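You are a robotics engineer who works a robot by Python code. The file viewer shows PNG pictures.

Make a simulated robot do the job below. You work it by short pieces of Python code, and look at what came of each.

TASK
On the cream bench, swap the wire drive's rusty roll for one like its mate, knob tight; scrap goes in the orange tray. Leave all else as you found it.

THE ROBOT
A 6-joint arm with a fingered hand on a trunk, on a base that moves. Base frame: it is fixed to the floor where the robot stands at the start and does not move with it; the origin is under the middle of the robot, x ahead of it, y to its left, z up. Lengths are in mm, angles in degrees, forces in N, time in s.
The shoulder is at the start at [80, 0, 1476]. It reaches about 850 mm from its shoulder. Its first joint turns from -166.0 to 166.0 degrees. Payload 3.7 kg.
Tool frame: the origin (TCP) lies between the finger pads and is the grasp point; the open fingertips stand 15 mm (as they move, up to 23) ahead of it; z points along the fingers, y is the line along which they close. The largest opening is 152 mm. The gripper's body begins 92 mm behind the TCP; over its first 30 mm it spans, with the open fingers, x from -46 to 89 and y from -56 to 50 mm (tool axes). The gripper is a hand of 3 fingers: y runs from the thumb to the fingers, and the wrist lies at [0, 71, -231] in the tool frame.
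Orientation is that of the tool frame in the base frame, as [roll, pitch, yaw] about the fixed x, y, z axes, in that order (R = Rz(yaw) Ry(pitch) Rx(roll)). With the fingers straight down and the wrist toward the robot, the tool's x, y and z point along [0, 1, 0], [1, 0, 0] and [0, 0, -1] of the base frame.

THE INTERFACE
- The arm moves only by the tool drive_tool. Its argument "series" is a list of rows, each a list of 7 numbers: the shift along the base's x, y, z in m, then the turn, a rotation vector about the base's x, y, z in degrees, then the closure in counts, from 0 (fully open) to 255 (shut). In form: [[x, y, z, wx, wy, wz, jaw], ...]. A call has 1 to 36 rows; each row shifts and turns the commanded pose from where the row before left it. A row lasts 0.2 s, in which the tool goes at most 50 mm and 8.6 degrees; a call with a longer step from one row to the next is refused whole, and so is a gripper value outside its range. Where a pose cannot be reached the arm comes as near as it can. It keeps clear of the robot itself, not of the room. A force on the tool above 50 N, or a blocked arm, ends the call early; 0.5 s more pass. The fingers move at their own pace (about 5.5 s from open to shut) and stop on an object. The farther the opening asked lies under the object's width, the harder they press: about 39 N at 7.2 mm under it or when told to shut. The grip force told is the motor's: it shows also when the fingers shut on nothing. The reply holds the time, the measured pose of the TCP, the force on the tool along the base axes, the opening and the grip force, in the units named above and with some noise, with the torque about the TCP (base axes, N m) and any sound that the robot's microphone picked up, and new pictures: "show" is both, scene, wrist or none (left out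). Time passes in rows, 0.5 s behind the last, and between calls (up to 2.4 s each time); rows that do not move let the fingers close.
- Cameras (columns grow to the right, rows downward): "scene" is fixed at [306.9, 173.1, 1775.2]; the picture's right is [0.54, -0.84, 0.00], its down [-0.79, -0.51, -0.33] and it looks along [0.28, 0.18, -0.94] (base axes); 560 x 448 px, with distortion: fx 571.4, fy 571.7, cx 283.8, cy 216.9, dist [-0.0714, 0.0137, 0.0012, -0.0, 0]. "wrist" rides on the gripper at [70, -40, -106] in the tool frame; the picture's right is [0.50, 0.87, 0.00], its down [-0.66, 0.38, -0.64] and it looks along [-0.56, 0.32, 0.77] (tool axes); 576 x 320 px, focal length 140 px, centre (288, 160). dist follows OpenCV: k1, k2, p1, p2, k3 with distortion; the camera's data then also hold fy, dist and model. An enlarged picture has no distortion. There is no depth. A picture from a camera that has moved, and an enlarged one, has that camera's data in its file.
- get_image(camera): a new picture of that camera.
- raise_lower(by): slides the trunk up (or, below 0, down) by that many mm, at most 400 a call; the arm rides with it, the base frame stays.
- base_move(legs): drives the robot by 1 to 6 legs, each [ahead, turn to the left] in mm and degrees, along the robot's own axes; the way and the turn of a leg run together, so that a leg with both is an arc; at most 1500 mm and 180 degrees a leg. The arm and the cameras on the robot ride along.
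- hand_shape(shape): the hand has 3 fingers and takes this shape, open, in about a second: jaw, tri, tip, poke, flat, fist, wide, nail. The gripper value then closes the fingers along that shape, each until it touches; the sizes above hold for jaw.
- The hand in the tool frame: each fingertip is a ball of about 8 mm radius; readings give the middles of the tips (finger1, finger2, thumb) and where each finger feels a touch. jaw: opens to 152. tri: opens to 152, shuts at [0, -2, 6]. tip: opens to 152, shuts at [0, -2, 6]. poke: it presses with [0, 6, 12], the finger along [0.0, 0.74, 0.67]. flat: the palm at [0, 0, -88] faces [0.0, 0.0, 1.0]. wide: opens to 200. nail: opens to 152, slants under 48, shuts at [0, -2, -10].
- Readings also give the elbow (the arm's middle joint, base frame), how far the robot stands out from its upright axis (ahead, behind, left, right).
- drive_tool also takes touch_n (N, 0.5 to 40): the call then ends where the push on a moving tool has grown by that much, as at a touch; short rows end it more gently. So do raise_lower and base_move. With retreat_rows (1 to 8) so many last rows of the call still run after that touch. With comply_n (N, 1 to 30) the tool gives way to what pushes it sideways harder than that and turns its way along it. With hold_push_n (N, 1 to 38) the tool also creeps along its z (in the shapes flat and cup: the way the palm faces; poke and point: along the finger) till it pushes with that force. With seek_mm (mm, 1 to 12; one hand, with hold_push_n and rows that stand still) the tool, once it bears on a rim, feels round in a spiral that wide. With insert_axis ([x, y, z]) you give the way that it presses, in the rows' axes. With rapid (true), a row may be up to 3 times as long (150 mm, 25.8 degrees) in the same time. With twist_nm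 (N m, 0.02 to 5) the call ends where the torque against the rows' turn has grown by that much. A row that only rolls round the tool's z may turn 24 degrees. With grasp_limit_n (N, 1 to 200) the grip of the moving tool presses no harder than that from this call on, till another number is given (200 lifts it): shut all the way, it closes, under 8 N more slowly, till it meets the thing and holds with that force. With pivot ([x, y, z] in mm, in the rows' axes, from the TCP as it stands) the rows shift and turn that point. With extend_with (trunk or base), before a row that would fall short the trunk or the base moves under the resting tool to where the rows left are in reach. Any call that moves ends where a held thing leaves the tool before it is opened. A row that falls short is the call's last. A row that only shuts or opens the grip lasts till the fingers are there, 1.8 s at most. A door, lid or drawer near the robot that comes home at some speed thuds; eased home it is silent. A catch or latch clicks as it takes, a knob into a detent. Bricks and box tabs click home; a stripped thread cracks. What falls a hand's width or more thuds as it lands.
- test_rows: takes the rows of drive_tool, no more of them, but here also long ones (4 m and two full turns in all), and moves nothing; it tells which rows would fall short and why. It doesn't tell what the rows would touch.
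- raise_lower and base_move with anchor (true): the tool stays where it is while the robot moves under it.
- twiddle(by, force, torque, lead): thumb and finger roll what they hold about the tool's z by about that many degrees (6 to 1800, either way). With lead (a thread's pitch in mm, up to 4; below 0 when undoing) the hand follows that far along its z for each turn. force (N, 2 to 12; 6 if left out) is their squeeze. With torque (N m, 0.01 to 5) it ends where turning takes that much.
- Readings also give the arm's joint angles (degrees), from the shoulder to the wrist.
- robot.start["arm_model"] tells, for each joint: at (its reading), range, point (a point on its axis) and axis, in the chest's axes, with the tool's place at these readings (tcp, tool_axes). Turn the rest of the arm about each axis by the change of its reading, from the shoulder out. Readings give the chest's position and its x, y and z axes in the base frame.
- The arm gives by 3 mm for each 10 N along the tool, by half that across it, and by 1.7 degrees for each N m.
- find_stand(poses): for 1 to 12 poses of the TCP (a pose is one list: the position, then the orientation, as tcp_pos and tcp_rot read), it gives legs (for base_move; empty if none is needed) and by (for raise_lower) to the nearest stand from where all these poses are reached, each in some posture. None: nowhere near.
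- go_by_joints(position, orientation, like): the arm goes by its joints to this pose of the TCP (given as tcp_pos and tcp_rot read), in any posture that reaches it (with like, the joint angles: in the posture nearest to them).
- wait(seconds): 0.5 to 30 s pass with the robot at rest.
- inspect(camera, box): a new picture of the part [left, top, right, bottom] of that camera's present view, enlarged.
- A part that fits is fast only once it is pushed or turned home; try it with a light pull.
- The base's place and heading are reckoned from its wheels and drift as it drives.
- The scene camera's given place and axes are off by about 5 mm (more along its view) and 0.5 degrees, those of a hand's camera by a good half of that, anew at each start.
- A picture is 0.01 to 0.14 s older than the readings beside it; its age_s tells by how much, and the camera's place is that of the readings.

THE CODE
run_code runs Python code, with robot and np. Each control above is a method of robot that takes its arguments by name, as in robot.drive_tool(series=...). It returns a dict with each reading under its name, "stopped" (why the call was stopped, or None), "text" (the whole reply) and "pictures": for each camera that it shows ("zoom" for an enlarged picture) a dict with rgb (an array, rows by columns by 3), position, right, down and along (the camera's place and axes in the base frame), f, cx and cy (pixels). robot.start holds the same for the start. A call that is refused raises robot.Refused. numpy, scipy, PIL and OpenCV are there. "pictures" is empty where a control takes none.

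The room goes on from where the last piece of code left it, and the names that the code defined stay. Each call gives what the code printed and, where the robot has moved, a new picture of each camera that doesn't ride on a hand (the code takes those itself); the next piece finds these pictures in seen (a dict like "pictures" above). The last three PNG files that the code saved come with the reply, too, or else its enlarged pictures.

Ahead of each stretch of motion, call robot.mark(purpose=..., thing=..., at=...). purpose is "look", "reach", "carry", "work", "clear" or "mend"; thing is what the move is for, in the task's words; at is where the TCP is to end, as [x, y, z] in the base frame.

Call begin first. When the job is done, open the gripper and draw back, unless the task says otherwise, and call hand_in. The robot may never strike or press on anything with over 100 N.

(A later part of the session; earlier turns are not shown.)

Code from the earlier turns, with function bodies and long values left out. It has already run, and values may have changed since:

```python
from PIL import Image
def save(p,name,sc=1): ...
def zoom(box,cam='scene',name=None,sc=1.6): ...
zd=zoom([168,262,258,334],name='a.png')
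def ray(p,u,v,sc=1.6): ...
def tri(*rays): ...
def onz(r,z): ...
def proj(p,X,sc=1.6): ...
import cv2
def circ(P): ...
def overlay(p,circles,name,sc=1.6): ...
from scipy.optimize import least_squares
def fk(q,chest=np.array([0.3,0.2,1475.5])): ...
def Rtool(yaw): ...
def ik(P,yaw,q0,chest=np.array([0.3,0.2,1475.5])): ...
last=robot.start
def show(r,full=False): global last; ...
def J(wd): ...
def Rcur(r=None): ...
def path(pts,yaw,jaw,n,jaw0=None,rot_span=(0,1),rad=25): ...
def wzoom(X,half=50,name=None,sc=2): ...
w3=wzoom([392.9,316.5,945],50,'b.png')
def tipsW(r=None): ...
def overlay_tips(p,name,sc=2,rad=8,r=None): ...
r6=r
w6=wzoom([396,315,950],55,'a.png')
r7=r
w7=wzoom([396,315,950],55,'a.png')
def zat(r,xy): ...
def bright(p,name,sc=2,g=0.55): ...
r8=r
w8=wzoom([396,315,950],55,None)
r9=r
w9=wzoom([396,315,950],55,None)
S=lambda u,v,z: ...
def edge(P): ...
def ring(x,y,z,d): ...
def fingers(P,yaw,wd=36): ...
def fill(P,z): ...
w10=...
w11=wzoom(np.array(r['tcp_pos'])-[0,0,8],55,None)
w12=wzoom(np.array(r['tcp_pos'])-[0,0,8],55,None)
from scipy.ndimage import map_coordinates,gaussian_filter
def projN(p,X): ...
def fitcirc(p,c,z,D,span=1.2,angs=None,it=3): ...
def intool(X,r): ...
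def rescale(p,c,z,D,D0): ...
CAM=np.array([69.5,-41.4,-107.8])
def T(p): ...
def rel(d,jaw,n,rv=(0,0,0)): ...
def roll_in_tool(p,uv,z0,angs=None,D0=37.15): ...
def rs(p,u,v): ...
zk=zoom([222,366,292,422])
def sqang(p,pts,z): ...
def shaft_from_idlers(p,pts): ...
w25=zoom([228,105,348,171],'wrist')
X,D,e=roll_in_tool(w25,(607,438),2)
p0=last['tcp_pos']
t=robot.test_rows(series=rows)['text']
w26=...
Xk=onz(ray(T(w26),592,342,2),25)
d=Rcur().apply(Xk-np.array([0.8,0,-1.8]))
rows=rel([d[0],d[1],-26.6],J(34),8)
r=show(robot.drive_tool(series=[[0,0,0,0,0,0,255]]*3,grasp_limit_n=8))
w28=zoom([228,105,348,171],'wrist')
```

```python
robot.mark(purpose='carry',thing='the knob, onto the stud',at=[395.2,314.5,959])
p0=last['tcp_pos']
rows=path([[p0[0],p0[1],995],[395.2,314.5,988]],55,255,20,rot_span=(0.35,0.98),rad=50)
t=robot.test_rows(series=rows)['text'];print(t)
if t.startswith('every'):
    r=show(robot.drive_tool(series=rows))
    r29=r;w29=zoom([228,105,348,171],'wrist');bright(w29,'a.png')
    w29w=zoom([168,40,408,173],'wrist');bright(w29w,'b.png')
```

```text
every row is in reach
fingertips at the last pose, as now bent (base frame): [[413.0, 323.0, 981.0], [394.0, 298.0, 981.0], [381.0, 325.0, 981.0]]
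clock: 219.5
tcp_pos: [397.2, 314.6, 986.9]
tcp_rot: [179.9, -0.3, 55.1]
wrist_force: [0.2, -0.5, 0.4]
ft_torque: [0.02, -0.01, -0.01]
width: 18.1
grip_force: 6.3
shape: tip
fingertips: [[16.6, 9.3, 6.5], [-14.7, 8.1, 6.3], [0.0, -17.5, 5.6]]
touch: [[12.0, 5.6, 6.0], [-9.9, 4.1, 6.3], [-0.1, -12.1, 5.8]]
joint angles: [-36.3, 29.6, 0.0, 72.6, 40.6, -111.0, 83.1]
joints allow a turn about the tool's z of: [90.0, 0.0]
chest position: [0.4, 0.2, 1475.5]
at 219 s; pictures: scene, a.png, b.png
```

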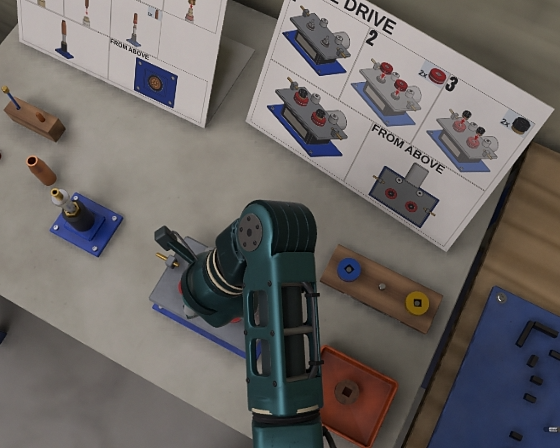

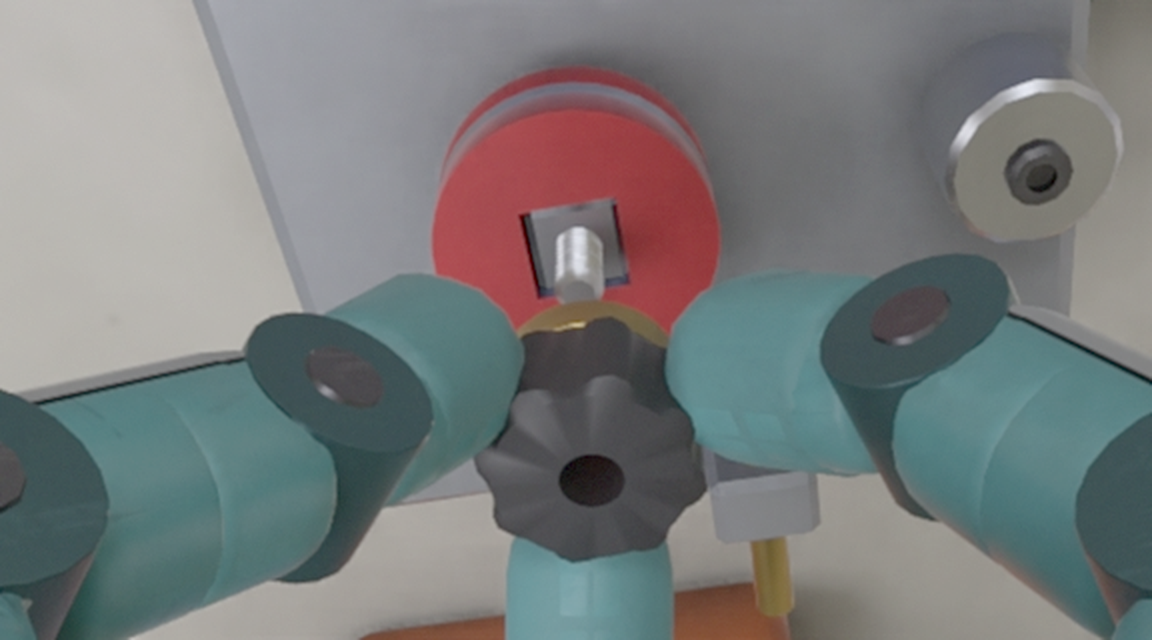

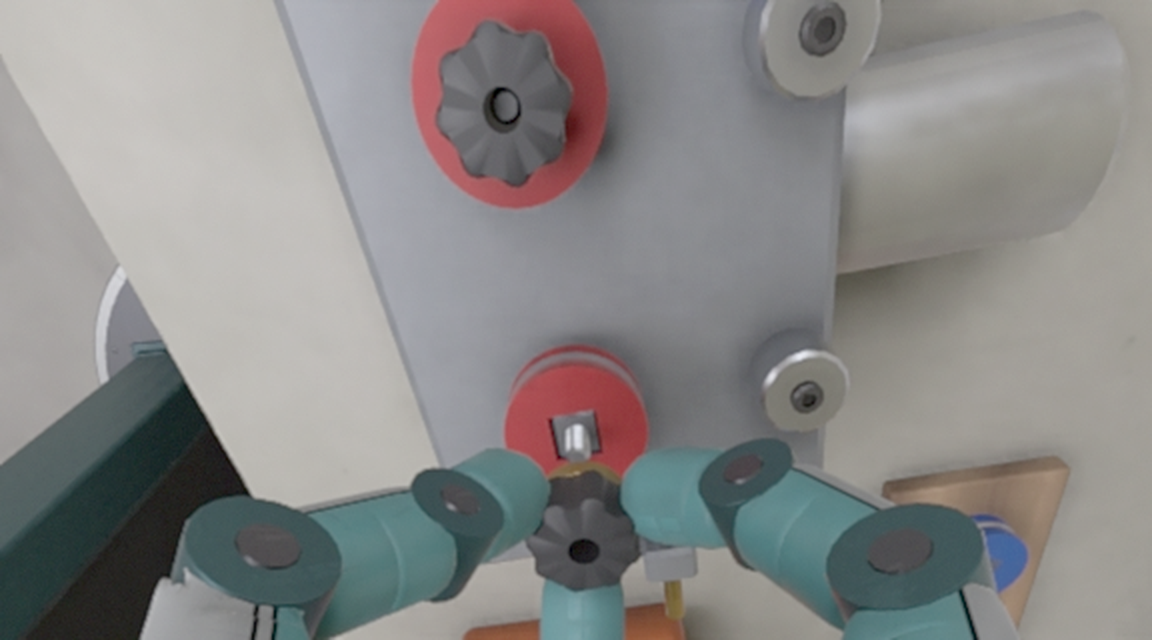

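```python
Xr,D,e=roll_in_tool(w29,(576,248),49,np.arange(-130,70,2));print(Xr,D,e)
print('stud',onz(ray(T(w29),579,291,2),Xr[2]-11.1))
print(sqang(w29,[(519,214),(616,196),(630,284),(538,299)],Xr[2]))
print(shaft_from_idlers(w29w,[(808,398),(824,27)]))
for z in (-3,-1.5,0):
    c0=onz(ray(T(w29),591.5,480,2),z);print(z,fitcirc(T(w29),c0,z,6.5,span=0.6))
for z in (-3,-1.5,0):
    c0=onz(ray(T(w28),589.5,478,2),z);print(z,fitcirc(T(w28),c0,z,6.5,span=0.6))
# reference: knob on the stud in w3 / w6
X3=roll_in_tool(w3,(609,303),64,np.arange(-150,90,2));print(X3)
k3=zat(ray(T(w3),611,380,2),X3[0][:2]);print(k3,fitcirc(T(w3),k3,k3[2],6.5,span=0.6))
b3=zat(ray(T(w3),607,219,2),X3[0][:2]);print('brass front',np.linalg.norm(onz(ray(T(w3),607,219,2),X3[0][2])-X3[0]))
for z in (15.5,17,18.5): print(onz(ray(T(w29),592,301,2),z))
```

```text
[-3.26  0.35 48.75] 37.20931701845803 0.03379808177261623
stud [-2.87  0.64 37.65]
(array([-3.31,  0.41, 48.75]), array([12.5 , 12.68, 12.35, 12.48]), array([-41.43, -39.47, -40.56, -40.1 ]), np.float64(-40.39015787169723))
(array([-3.17, -0.98, 46.31]), np.float64(64.65748325680707))
-3 (array([-0.39,  0.58]), np.float64(6.517691491615502), 0.016649911473197054)
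-1.5 (array([-1.39,  1.18]), np.float64(6.6104324202599365), 0.016661295287742517)
0 (array([-2.39,  1.78]), np.float64(6.704531714016173), 0.016725398944018588)
-3 (array([-0.36,  0.29]), np.float64(6.4562280036634085), 0.01671839320975943)
-1.5 (array([-1.36,  0.89]), np.float64(6.548281618716774), 0.01681601670178412)
0 (array([-2.36,  1.48]), np.float64(6.641431152742192), 0.016718445944864158)
(array([-1.08,  4.99, 64.87]), np.float64(36.963120903384194), 0.020629806350401125)
[-1.11  4.94 46.69] (array([-1.13,  4.97]), np.float64(6.565530862685368), 0.01660134652573997)
brass front 10.101794456464445
[ 7.8  -3.99 15.5 ]
[ 7.05 -3.53 17.  ]
[ 6.3  -3.08 18.5 ]
at 219 s; pictures: none, as the robot has not moved
```

```python
r=show(robot.drive_tool(series=rel([-1.5,-0.9,-18],255,6),touch_n=2.5))
r30=r;w30=zoom([228,105,348,171],'wrist');bright(w30,'a.png')
w30w=zoom([168,40,408,173],'wrist');bright(w30w,'b.png')
```

```text
clock: 221.2
tcp_pos: [394.8, 313.6, 968.7]
tcp_rot: [179.9, -0.3, 55.1]
wrist_force: [-0.1, -2.1, -0.7]
ft_torque: [-0.01, 0.0, 0.02]
width: 18.0
grip_force: 6.5
shape: tip
fingertips: [[16.6, 9.3, 6.5], [-14.7, 8.1, 6.3], [0.0, -17.5, 5.6]]
touch: [[11.6, 4.7, 6.2], [-9.8, 3.9, 6.3], [0.6, -11.2, 5.4]]
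joint angles: [-36.3, 28.9, 0.0, 69.9, 39.8, -108.4, 80.9]
joints allow a turn about the tool's z of: [90.0, -10.0]
chest position: [0.3, 0.1, 1475.5]
at 221 s; pictures: scene, a.png, b.png
```

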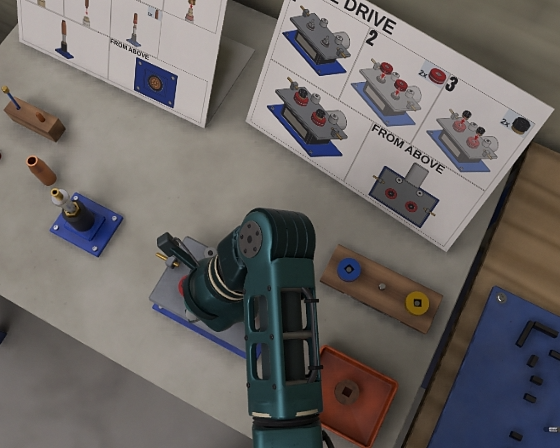

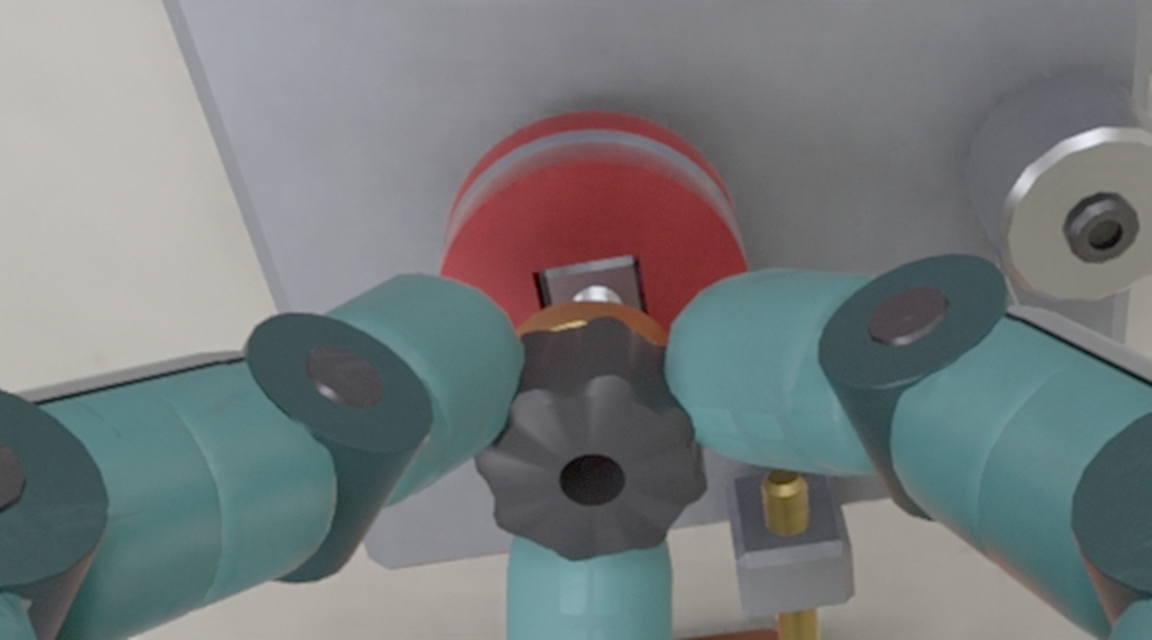

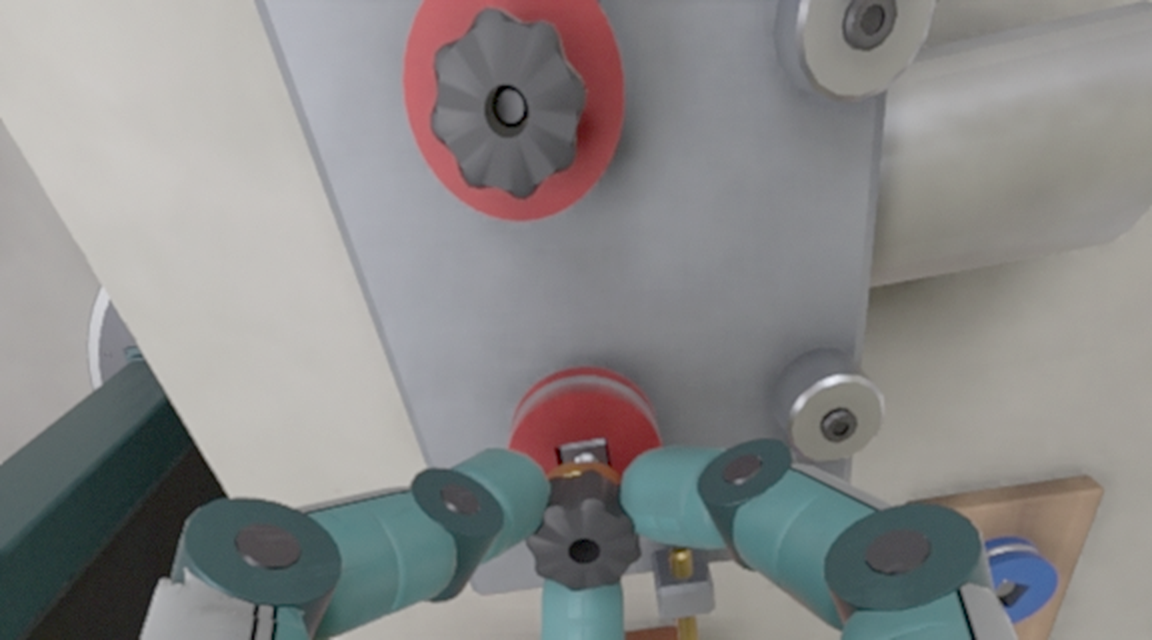

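```python
L=[(w29,w30,(519,214),(533,272),48.75),(w29,w30,(616,196),(637,255),48.75),(w29,w30,(1042,175),(1103,234),46.6),(w29w,w30w,(824,27),(871,17),46.6),(w29w,w30w,(503,107),(507,110),30.5)]
def res(t): return np.concatenate([proj(T(b),onz(ray(T(a),*ua,2),z)+t,2)-ub for a,b,ua,ub,z in L])
s=least_squares(res,[0,0,-18]);print(s.x,s.fun,'stud now',np.array([-2.87,0.64,37.65])+s.x)
```

```text
[  2.15   1.18 -17.4 ] [-1.29  1.27  0.69 -0.76  1.22 -1.12 -0.51  1.53 -0.37 -0.61] stud now [-0.72  1.82 20.25]
at 221 s; pictures: none, as the robot has not moved
```

```python
rows=[[0.0004,0.0001,-0.001,0,0,0,255],[0.0003,0.0001,-0.001,0,0,0,255]]+[[0,0,-0.001,0,0,0,255]]*13
r=show(robot.drive_tool(series=rows,touch_n=2.5))
r31=r;w31=zoom([228,105,348,171],'wrist');bright(w31,'a.png')
w31w=zoom([168,40,408,173],'wrist');bright(w31w,'b.png')
```

```text
clock: 224.3
tcp_pos: [394.9, 314.7, 958.1]
tcp_rot: [179.8, -0.3, 55.1]
wrist_force: [-0.2, 0.0, 0.9]
ft_torque: [-0.01, 0.05, 0.0]
width: 18.1
grip_force: 8.3
shape: tip
fingertips: [[14.6, 9.0, 6.7], [-14.7, 8.1, 6.3], [0.0, -17.5, 5.6]]
touch: [[11.5, 5.0, 5.4], [-9.7, 3.6, 6.4], [0.7, -10.9, 5.6]]
joint angles: [-36.3, 29.2, 0.0, 67.0, 39.4, -106.4, 79.1]
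joints allow a turn about the tool's z of: [90.0, -20.0]
chest position: [0.4, 0.1, 1475.5]
stopped in row 13: the force on the tool changed by as much as was asked; the commanded pose now lies on the row's line, as far along as the tool got
at 224 s; pictures: scene, a.png, b.png
```

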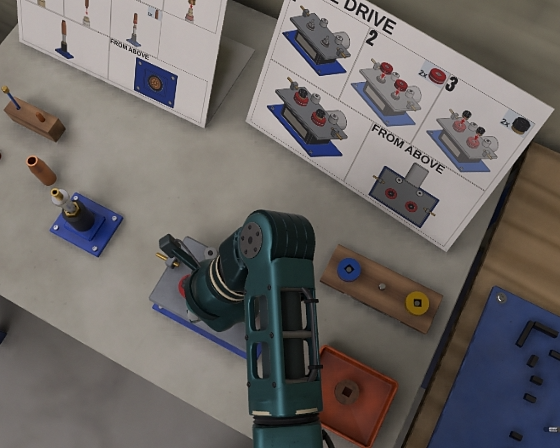

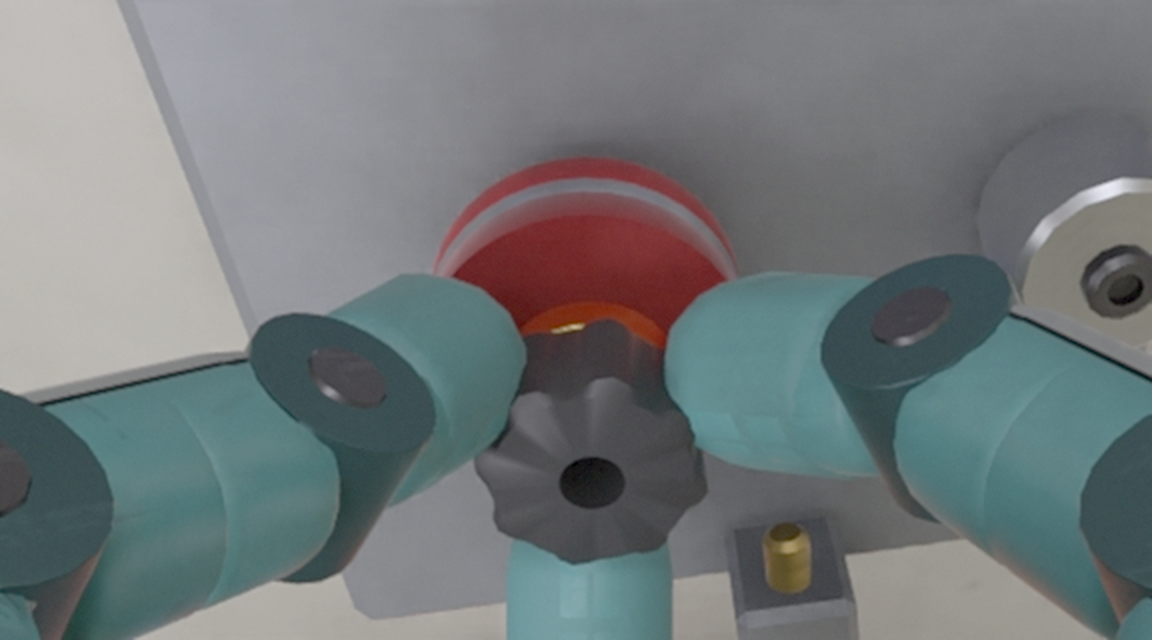

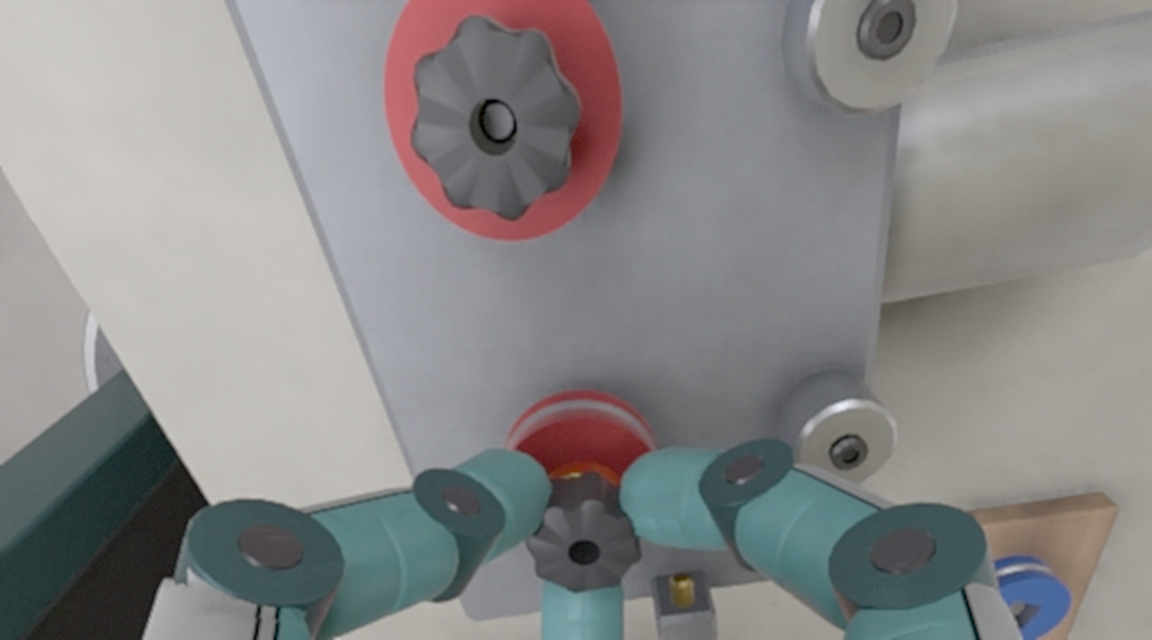

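```python
robot.mark(purpose='work',thing='the knob, screwed tight',at=[395,314.6,955])
r=show(robot.twiddle(by=1440,force=6,torque=0.3,lead=1.0));print(r['stopped'])
r32=r;w32=zoom([228,105,348,171],'wrist');bright(w32,'a.png')
```

```text
clock: 282.6
tcp_pos: [393.9, 314.9, 953.1]
tcp_rot: [-179.7, 0.5, -16.3]
wrist_force: [0.3, 0.2, 0.4]
mean force: [-0.21, -0.14, 0.37]
ft_torque: [-0.03, 0.01, -0.02]
width: 26.9
grip_force: 0.0
shape: tip
fingertips: [[17.4, 11.3, 5.8], [-19.2, 10.5, 5.7], [0.2, -20.6, 6.9]]
joint angles: [-39.5, 15.0, 0.0, 88.7, 23.1, -70.4, 144.7]
chest position: [0.3, 0.1, 1475.5]
fingers rolled: 610.0
strokes: 10
None
at 283 s; pictures: scene, a.png
```

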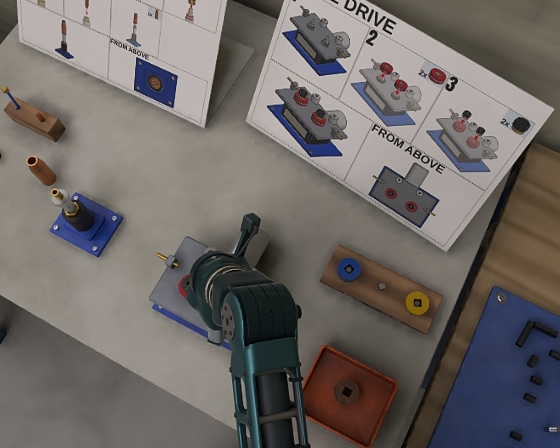

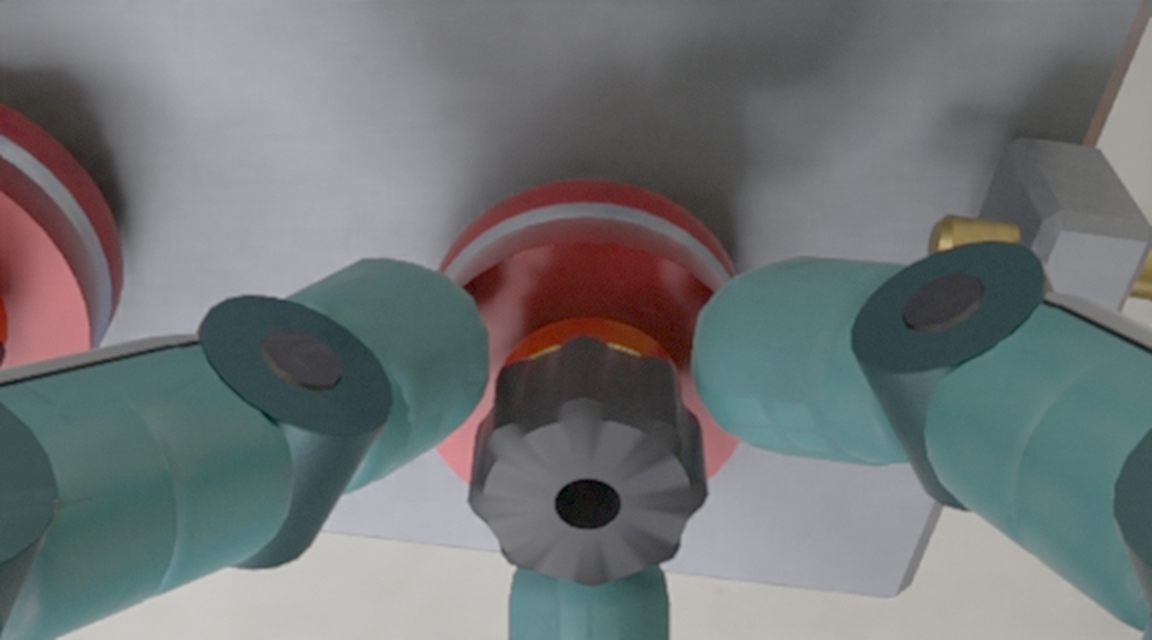

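```python
def gap(p,edge,brass,hole,bottom):
    q=T(p)
    def f(x):
        c=x[:2];u=CAM[:2]-c;u/=np.linalg.norm(u)
        return np.r_[proj(q,[*(c+u*18.57),x[2]],2)[1]-edge,proj(q,[*(c+u*18.57),x[2]+13.9],2)[1]-bottom,proj(q,[*(c+u*10.1),x[2]-x[3]],2)[1]-brass,proj(q,[*c,x[2]-x[3]-18.2],2)-hole,(x[2]-zg)*1.0]
    return least_squares(f,[0,0,18,1]).x
for nm,p,r_,a in (('tight, old',w6,r6,(107,185,(581.5,374.5),45)),('1 turn',w7,r7,(117,199.5,(574,389),57)),('2.4 turns',w8,r8,(111,202,(595,397),49)),('set on',w31,r31,(215,302,(592,482),156)),('now',w32,r32,(243,318,(587.5,503),179))):
    zg=r_['tcp_pos'][2]-938.3;print(nm,gap(p,*a))
```

```text
tight, old [-1.23  1.06 20.15 -0.12]
1 turn [-3.1   2.49 22.95  0.89]
2.4 turns [-2.33  2.   20.31  2.29]
set on [-1.76  1.48 20.11  3.11]
now [-2.07  1.12 14.34  0.55]
at 283 s; pictures: none, as the robot has not moved
```

```python
p0=last['tcp_pos']
r=show(robot.drive_tool(series=path([[394.6,314.7,957.2]],44,J(31),12)))
r=show(robot.twiddle(by=900,force=6,torque=0.3,lead=1.0));print(r['stopped'])
r33=r;w33=zoom([228,105,348,171],'wrist');bright(w33,'a.png')
```

```text
clock: 285.3
tcp_pos: [394.2, 316.1, 958.4]
tcp_rot: [-179.6, -0.1, 44.0]
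wrist_force: [0.3, 0.4, 0.2]
ft_torque: [0.03, 0.04, -0.01]
width: 31.3
grip_force: 0.1
shape: tip
fingertips: [[20.0, 12.2, 6.4], [-20.6, 12.4, 5.8], [-0.4, -22.9, 5.1]]
joint angles: [-35.9, 27.1, 0.0, 70.5, 40.7, -101.0, 88.7]
joints allow a turn about the tool's z of: [80.0, -30.0]
chest position: [0.4, 0.1, 1475.5]
clock: 357.6
tcp_pos: [397.1, 312.9, 953.3]
tcp_rot: [-179.8, 0.5, 9.8]
wrist_force: [-0.2, -0.9, 0.3]
mean force: [-0.19, 0.17, 0.03]
ft_torque: [0.0, -0.01, 0.02]
width: 31.4
grip_force: 0.0
shape: tip
fingertips: [[21.0, 11.2, 5.2], [-20.6, 12.4, 5.8], [-0.2, -24.4, 5.6]]
joint angles: [-36.2, 19.7, 0.0, 81.6, 35.9, -82.8, 117.8]
chest position: [0.4, -0.0, 1475.5]
fingers rolled: 506.0
strokes: 12
stopped: the twist at the wrist rose to the torque asked for
the twist at the wrist rose to the torque asked for
at 358 s; pictures: scene, a.png
```

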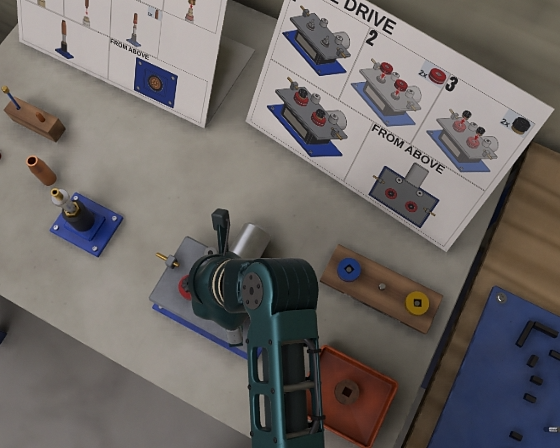

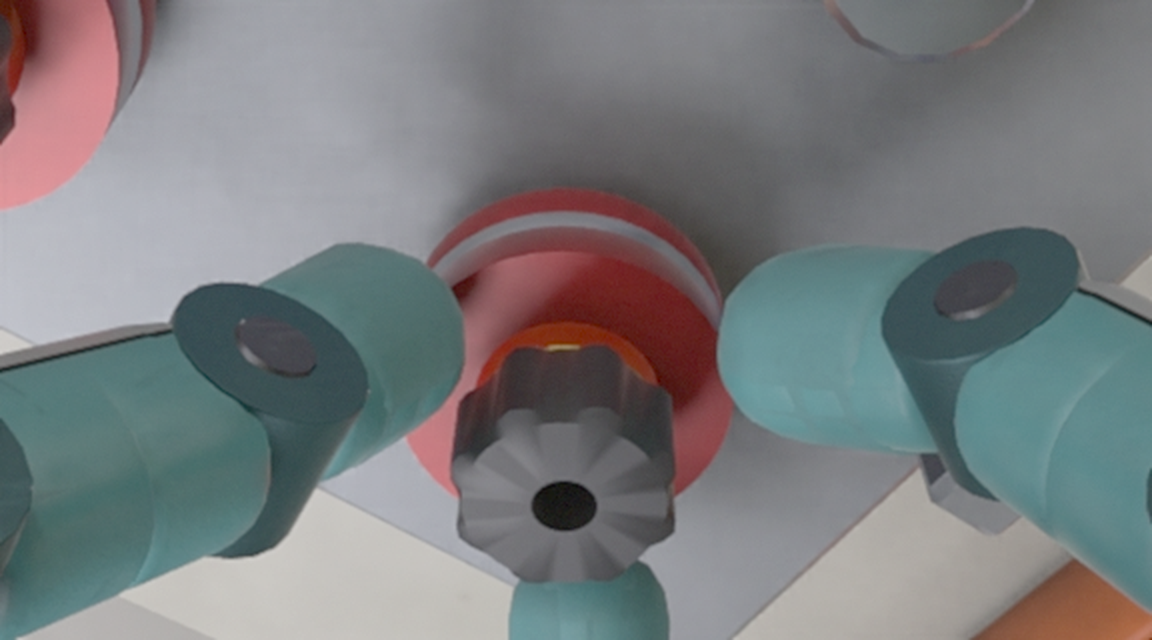

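```python
zg=r33['tcp_pos'][2]-938.3;print(gap(w33,251,322,(564,505),187))
def lobes(p,r_,uv,z):
    q=T(p);c=onz(ray(q,*uv,2),z);n=400
    g=np.linspace(-16,16,n);GX,GY=np.meshgrid(g,-g)
    yaw=r_['tcp_rot'][2];V=np.c_[GX.ravel(),GY.ravel(),0*GX.ravel()]@Rtool(yaw)
    uvs=projN(q,c+V);im=np.stack([map_coordinates(p['rgb'][...,k].astype(float),[uvs[:,1],uvs[:,0]],order=1) for k in range(3)],1).reshape(n,n,3)
    return (255*(im/255)**0.5).astype(np.uint8)
ims=[lobes(w6,r6,(581.5,374.5),2),lobes(w7,r7,(574,389),3.8),lobes(w9,r9,(577,427),-2),lobes(w31,r31,(592,482),-1.5),lobes(w32,r32,(587.5,503),-4.5),lobes(w33,r33,(564,505),-3.2)]
Image.fromarray(np.vstack([np.hstack(ims[:3]),np.hstack(ims[3:])])).save('a.png')
```

```text
[-4.18 -0.36 14.68 -0.13]
at 358 s; pictures: a.png
```

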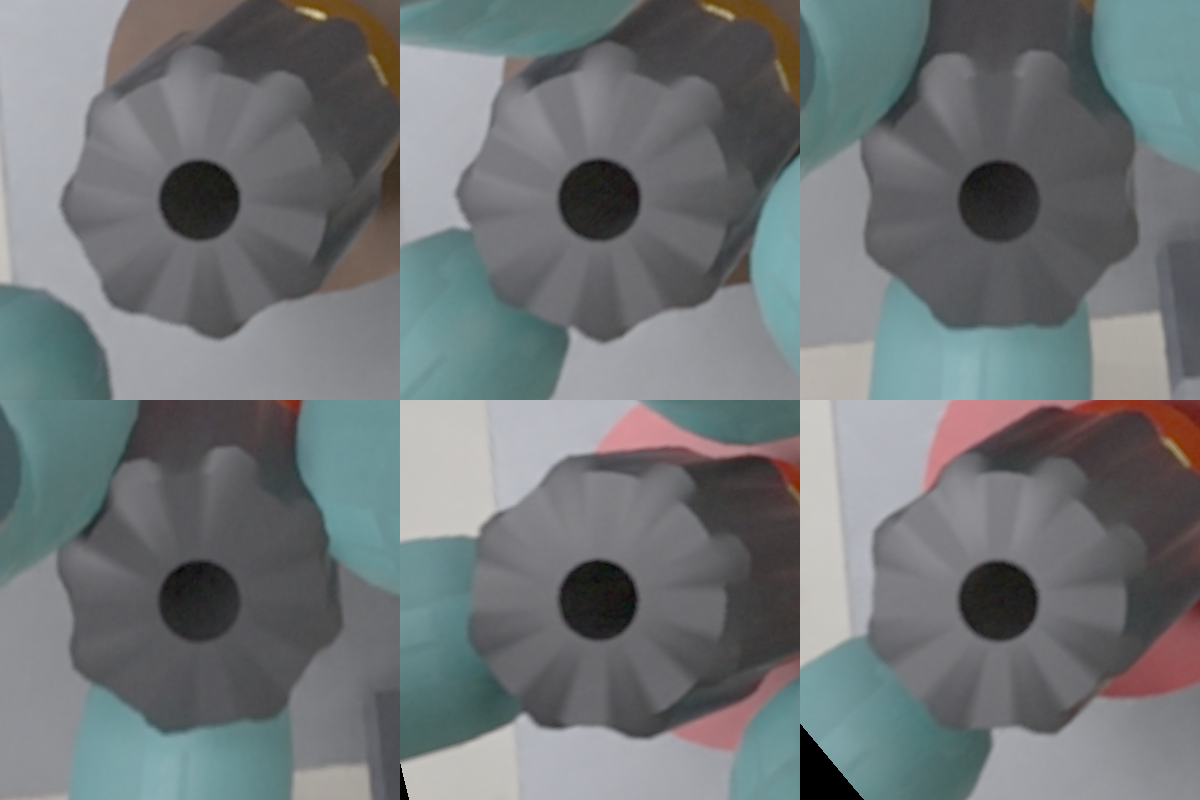

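```python
def vedge(p,u,v,h=7):
    im=gaussian_filter(p['rgb'].astype(float),(0.5,0.5,0));u=int(u/2)
    prof=im[:,u-4:u+5].mean(1);vv=np.linspace((v-h+0.5)/2-0.5,(v+h+0.5)/2-0.5,141)
    P=np.stack([map_coordinates(prof[:,k],[vv],order=3) for k in range(3)],1);g=np.linalg.norm(np.gradient(P,axis=0),axis=1)
    return (vv[g.argmax()]+0.5)*2-0.5
for nm,p,r_,a in (('tight, old',w6,r6,(107,185,(581.5,374.5),45)),('1 turn',w7,r7,(117,199.5,(574,389),57)),('2.4 turns',w8,r8,(111,202,(595,397),49)),('set on',w31,r31,(215,302,(592,482),156)),('610',w32,r32,(243,318,(587.5,503),179)),('now',w33,r33,(251,322,(566,505),187))):
    u=a[2][0];e_,b_,bo=vedge(p,u,a[0]),vedge(p,u,a[1]),vedge(p,u,a[3]);z=r_['tcp_pos'][2]-938.3;q=T(p)
    out=[]
    for E in (onz(ray(q,u,e_,2),z),onz(ray(q,u,bo,2),z+13.9)):
        dirc=CAM[:2]-E[:2];dirc/=np.linalg.norm(dirc)
        out.append(z-zat(ray(q,u,b_,2),E[:2]-dirc*8.47)[2])
    print(nm,round(e_,1),round(b_,1),round(bo,1),np.array(out))
w34=zoom([238,112,334,165],'wrist');bright(w34,'a.png')
```

```text
tight, old 107.4 184.0 45.2 [-0.35 -0.32]
1 turn 116.6 199.4 55.8 [1.07 0.83]
2.4 turns 112.1 201.8 48.8 [2.14 2.1 ]
set on 214.7 301.5 157.4 [3.04 2.92]
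610 242.0 317.4 179.6 [0.47 0.69]
now 251.3 321.7 187.3 [-0.37  0.1 ]
at 358 s; pictures: a.png
```

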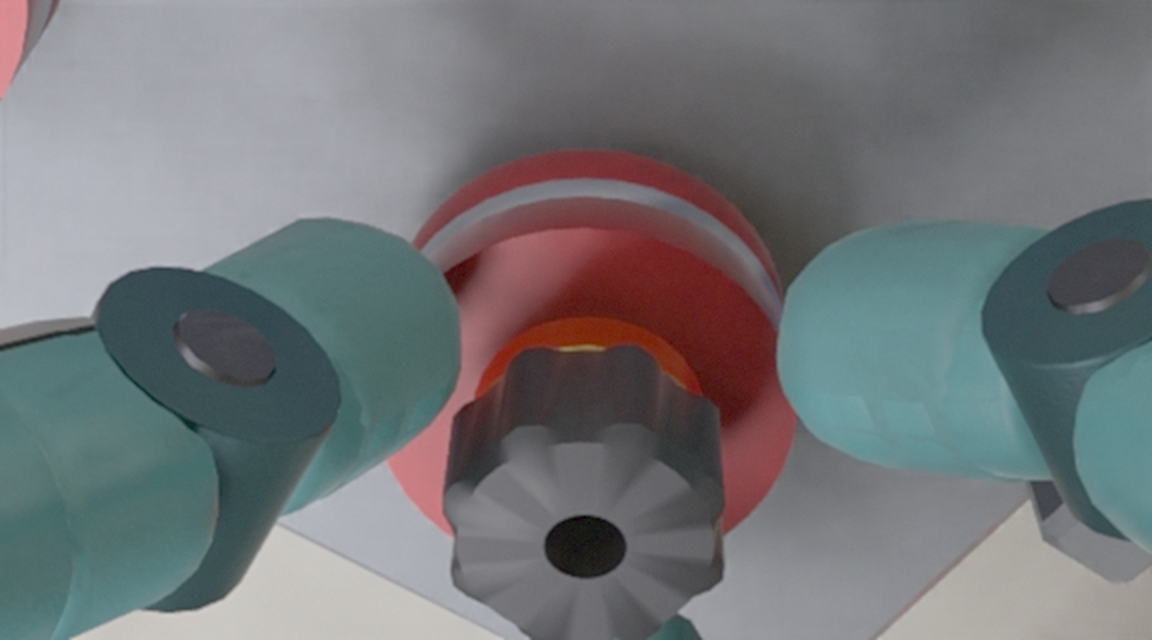

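```python
robot.mark(purpose='work',thing='the knob, last firm turn',at=[394.2,314.1,956.8])
r=show(robot.drive_tool(series=rel([-2.9,1.2,3.5],J(31),3,rv=(-0.1,-0.4,0))+[[0,0,0,0,0,0,255]]*3,grasp_limit_n=30))
r35=r;w35=zoom([228,105,348,171],'wrist');bright(w35,'a.png')
r=show(robot.drive_tool(series=[[0,0,0,0,0,-1.5,255]]*20,twist_nm=0.4))
r36=r;w36=zoom([228,105,348,171],'wrist');bright(w36,'b.png')
```

```text
clock: 360.9
tcp_pos: [394.5, 314.0, 955.8]
tcp_rot: [-180.0, 0.5, 9.9]
wrist_force: [2.5, -0.5, 0.6]
mean force: [0.57, -0.4, -0.14]
ft_torque: [-0.04, -0.08, -0.11]
width: 20.7
grip_force: 29.8
shape: tip
fingertips: [[14.9, 8.9, 4.5], [-11.5, 6.9, 4.7], [0.2, -17.7, 4.7]]
touch: [[11.1, 4.9, 4.6], [-8.2, 3.6, 4.8], [-0.6, -12.8, 5.3]]
joint angles: [-36.6, 19.2, 0.0, 83.0, 35.6, -83.2, 118.7]
joints allow a turn about the tool's z of: [40.0, -60.0]
chest position: [1.3, -0.4, 1476.7]
clock: 366.1
tcp_pos: [392.5, 314.2, 955.3]
tcp_rot: [180.0, 0.5, -18.9]
wrist_force: [-0.8, -3.4, -0.9]
ft_torque: [0.02, 0.0, 0.34]
width: 20.6
grip_force: 29.8
shape: tip
fingertips: [[13.7, 7.2, 4.5], [-11.0, 7.2, 4.9], [0.2, -17.7, 4.7]]
touch: [[10.4, 5.5, 5.0], [-7.9, 3.2, 4.0], [0.3, -14.1, 4.9]]
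joint angles: [-40.3, 14.5, 0.0, 90.0, 20.8, -70.1, 148.3]
joints allow a turn about the tool's z of: [10.0, -90.0]
chest position: [1.2, 0.1, 1476.0]
at 366 s; pictures: scene, a.png, b.png
```

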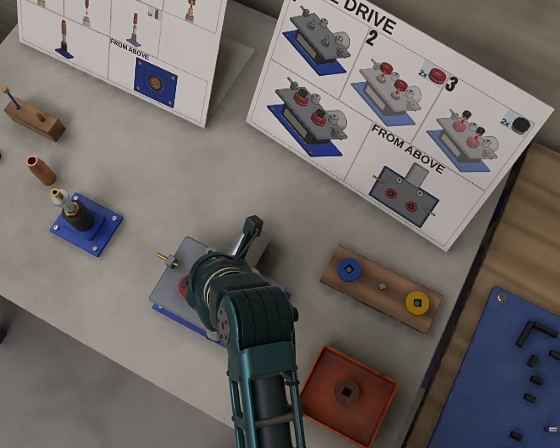

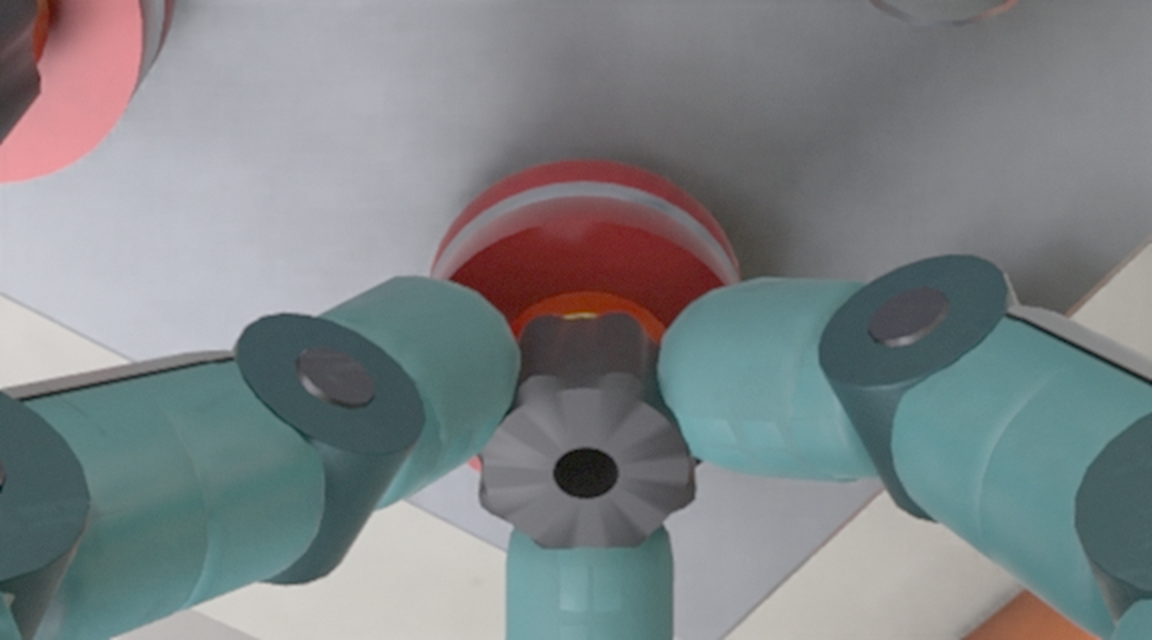

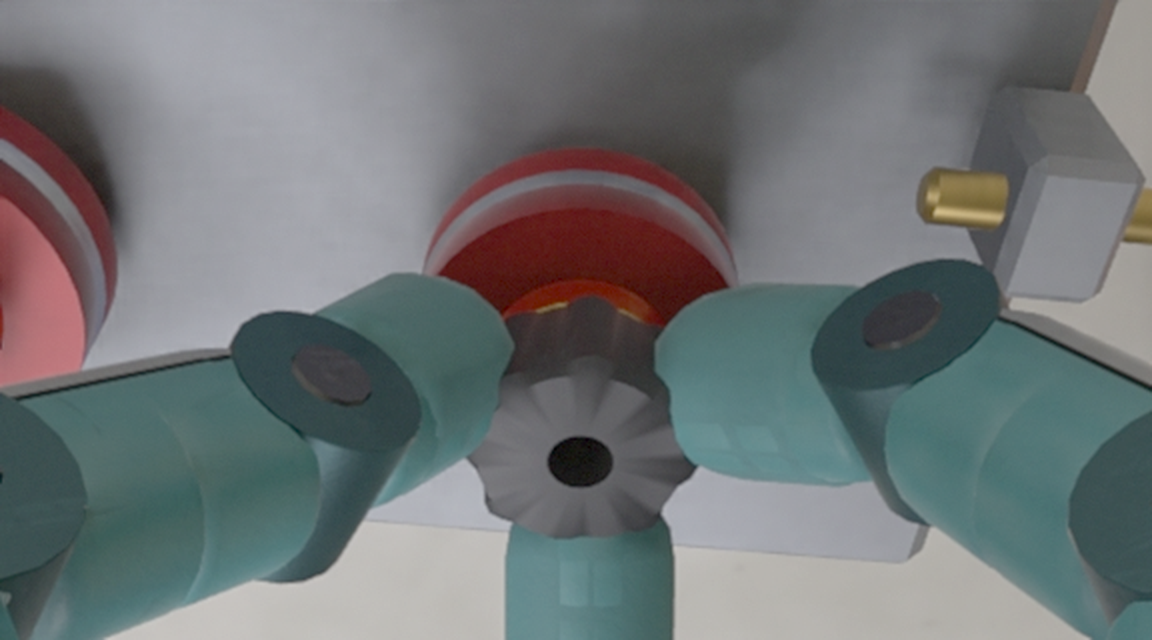

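```python
ims=[lobes(w6,r6,(581.5,374.5),2),lobes(w35,r35,(586,472),-0.5),lobes(w36,r36,(580.5,461),-1)]
Image.fromarray(np.hstack(ims)).save('a.png');print(r36['stopped'])
```

```text
None
at 366 s; pictures: a.png
```

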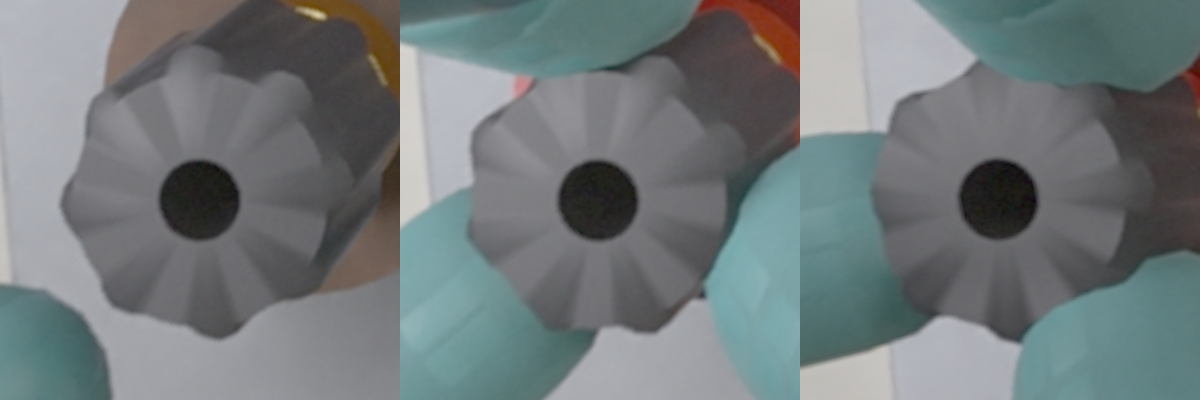

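```python
r=show(robot.drive_tool(series=[[0,0,0,0,0,-1.5,255]]*6,twist_nm=0.12))
r37=r;w37=zoom([228,105,348,171],'wrist');bright(w37,'b.png')
def holepx(p,guess):
    g=cv2.GaussianBlur(p['rgb'].astype(float).sum(2),(0,0),7);u,v=int(guess[0]/2),int(guess[1]/2);s=g[v-15:v+16,u-15:u+16];i,j=np.unravel_index(s.argmin(),s.shape);return ((u-15+j)*2+0.5,(v-15+i)*2+0.5)
ims=[lobes(w6,r6,(581.5,374.5),2),lobes(w36,r36,(580.5,461),-1),lobes(w37,r37,holepx(w37,(580,461)),-1)]
Image.fromarray(np.hstack(ims)).save('a.png')
```

```text
clock: 367.8
tcp_pos: [392.8, 313.2, 956.1]
tcp_rot: [179.8, 0.3, -27.9]
wrist_force: [-1.7, -1.9, -2.0]
ft_torque: [0.01, 0.0, 0.44]
width: 20.6
grip_force: 29.9
shape: tip
fingertips: [[13.7, 7.2, 4.5], [-11.0, 7.2, 4.9], [1.2, -17.7, 6.0]]
touch: [[9.7, 4.6, 4.6], [-7.2, 3.3, 4.9], [0.1, -13.4, 5.6]]
joint angles: [-41.9, 13.7, 0.0, 91.3, 14.1, -67.7, 158.8]
joints allow a turn about the tool's z of: [10.0, -100.0]
chest position: [0.9, 0.6, 1476.0]
at 368 s; pictures: scene, b.png, a.png
```

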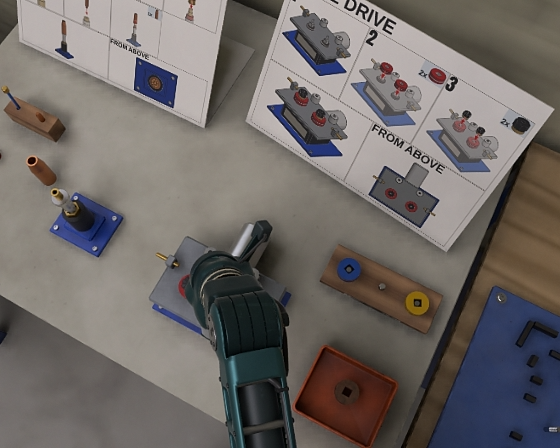

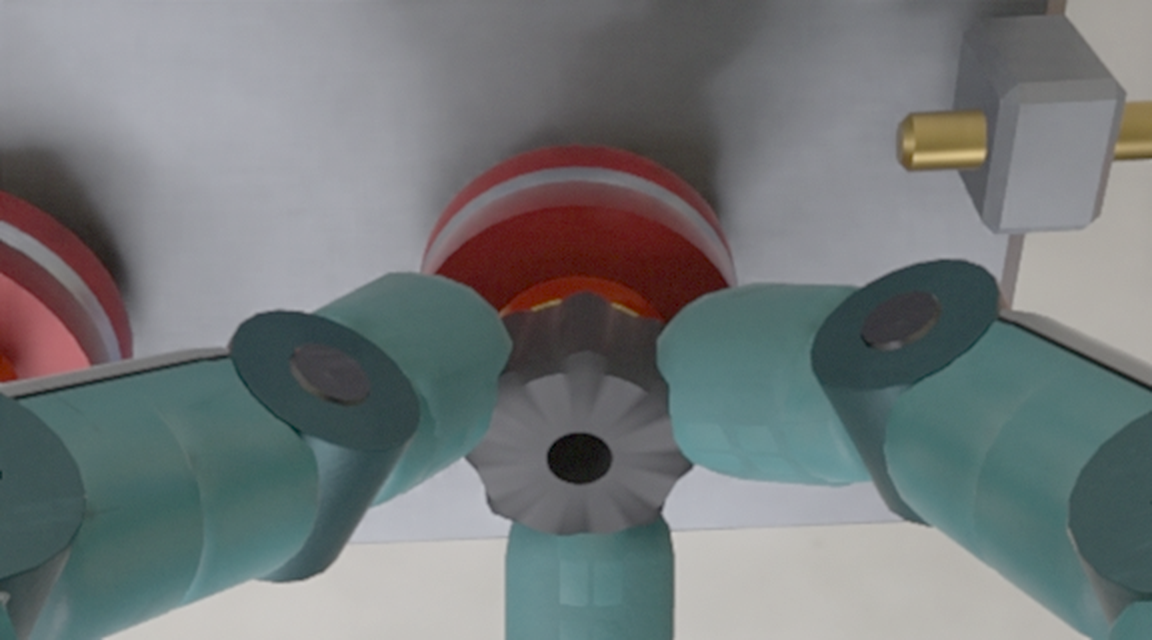

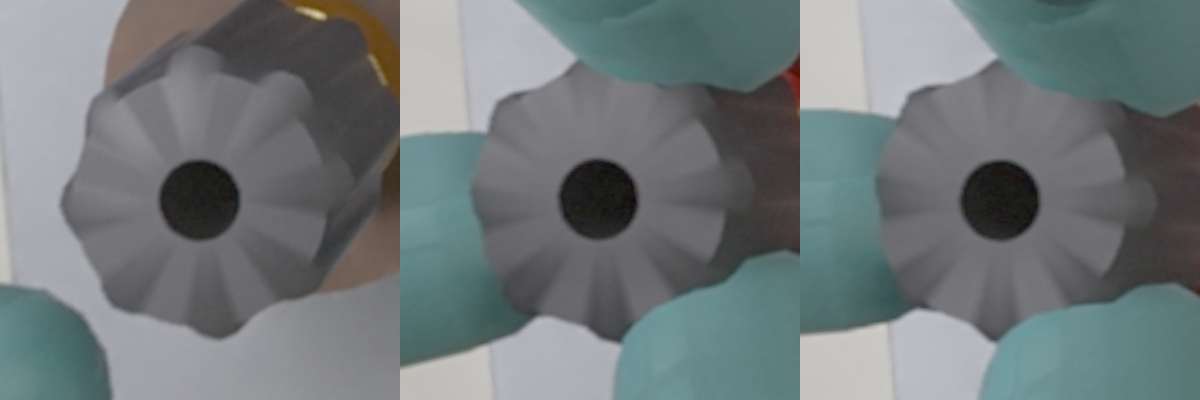

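```python
zfin0=zoom([280,230,460,448]);save(zfin0,'c.png',1.4)
robot.mark(purpose='clear',thing='the knob',at=[280,170,1060])
r=show(robot.drive_tool(series=[[0,0,0,0,0,0,J(42)]]))
r38=r;w38=zoom([228,105,348,171],'wrist')
p0=last['tcp_pos']
rows=path([[p0[0],p0[1],1040],[280,170,1060]],0,0,20,rot_span=(0.03,0.7),rad=40)
for k in range(3): rows[k][6]=J(42)
t=robot.test_rows(series=rows)['text'];print(t)
if t.startswith('every'):
    r=show(robot.drive_tool(series=rows))
zf=zoom([168,262,258,334]);bright(zf,'a.png',1.6)
Image.fromarray(np.hstack([lobes(w6,r6,(581.5,374.5),2),lobes(w37,r37,holepx(w37,(580,461)),-1),lobes(w38,r38,holepx(w38,(580,461)),-1)])).save('b.png')
print(fitcirc(zd,[392.8,316.7],956.5,6.7,span=0.6),fitcirc(zf,[392.8,316.7],956.5,6.7,span=0.6))
print(fitcirc(zd,[386.3,388.8],956.5,6.7,span=0.8),fitcirc(zf,[386.3,388.8],956.5,6.7,span=0.8))
```

```text
clock: 369.6
tcp_pos: [394.8, 314.0, 957.3]
tcp_rot: [179.9, 0.3, -28.6]
wrist_force: [-0.3, 0.0, -0.4]
mean force: [-0.52, -1.05, -1.65]
ft_torque: [0.0, 0.02, -0.02]
width: 43.6
grip_force: 0.2
shape: tip
fingertips: [[26.4, 14.6, 6.3], [-26.5, 14.9, 6.7], [-0.1, -29.0, 5.5]]
joint angles: [-41.8, 13.9, 0.0, 91.3, 13.6, -67.5, 159.6]
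joints allow a turn about the tool's z of: [10.0, -100.0]
chest position: [0.0, 0.3, 1475.6]
every row is in reach
fingertips at the last pose, as now bent (base frame): [[305.0, 155.0, 1053.0], [253.0, 155.0, 1053.0], [279.0, 199.0, 1053.0]]
clock: 373.9
tcp_pos: [280.3, 170.8, 1060.2]
tcp_rot: [-179.5, -0.2, -0.4]
wrist_force: [0.0, 0.6, -0.2]
ft_torque: [0.0, -0.03, 0.0]
width: 152.0
grip_force: 0.0
shape: tip
fingertips: [[72.6, 42.6, 5.3], [-73.1, 42.6, 7.1], [-0.6, -85.0, 6.7]]
joint angles: [-26.3, -4.4, 0.0, 138.5, 37.6, -108.6, 137.2]
joints allow a turn about the tool's z of: [40.0, -10.0]
chest position: [-0.1, 0.2, 1475.6]
(array([392.84, 316.68]), np.float64(6.695940874604065), 0.017613794267918204) (array([392.83, 316.66]), np.float64(6.708784542939995), 0.017902628731294445)
(array([386.32, 388.82]), np.float64(6.732101329155915), 0.01694891337459703) (array([386.32, 388.82]), np.float64(6.734078402702106), 0.016998460143923255)
at 374 s; pictures: scene, c.png, a.png, b.png
```

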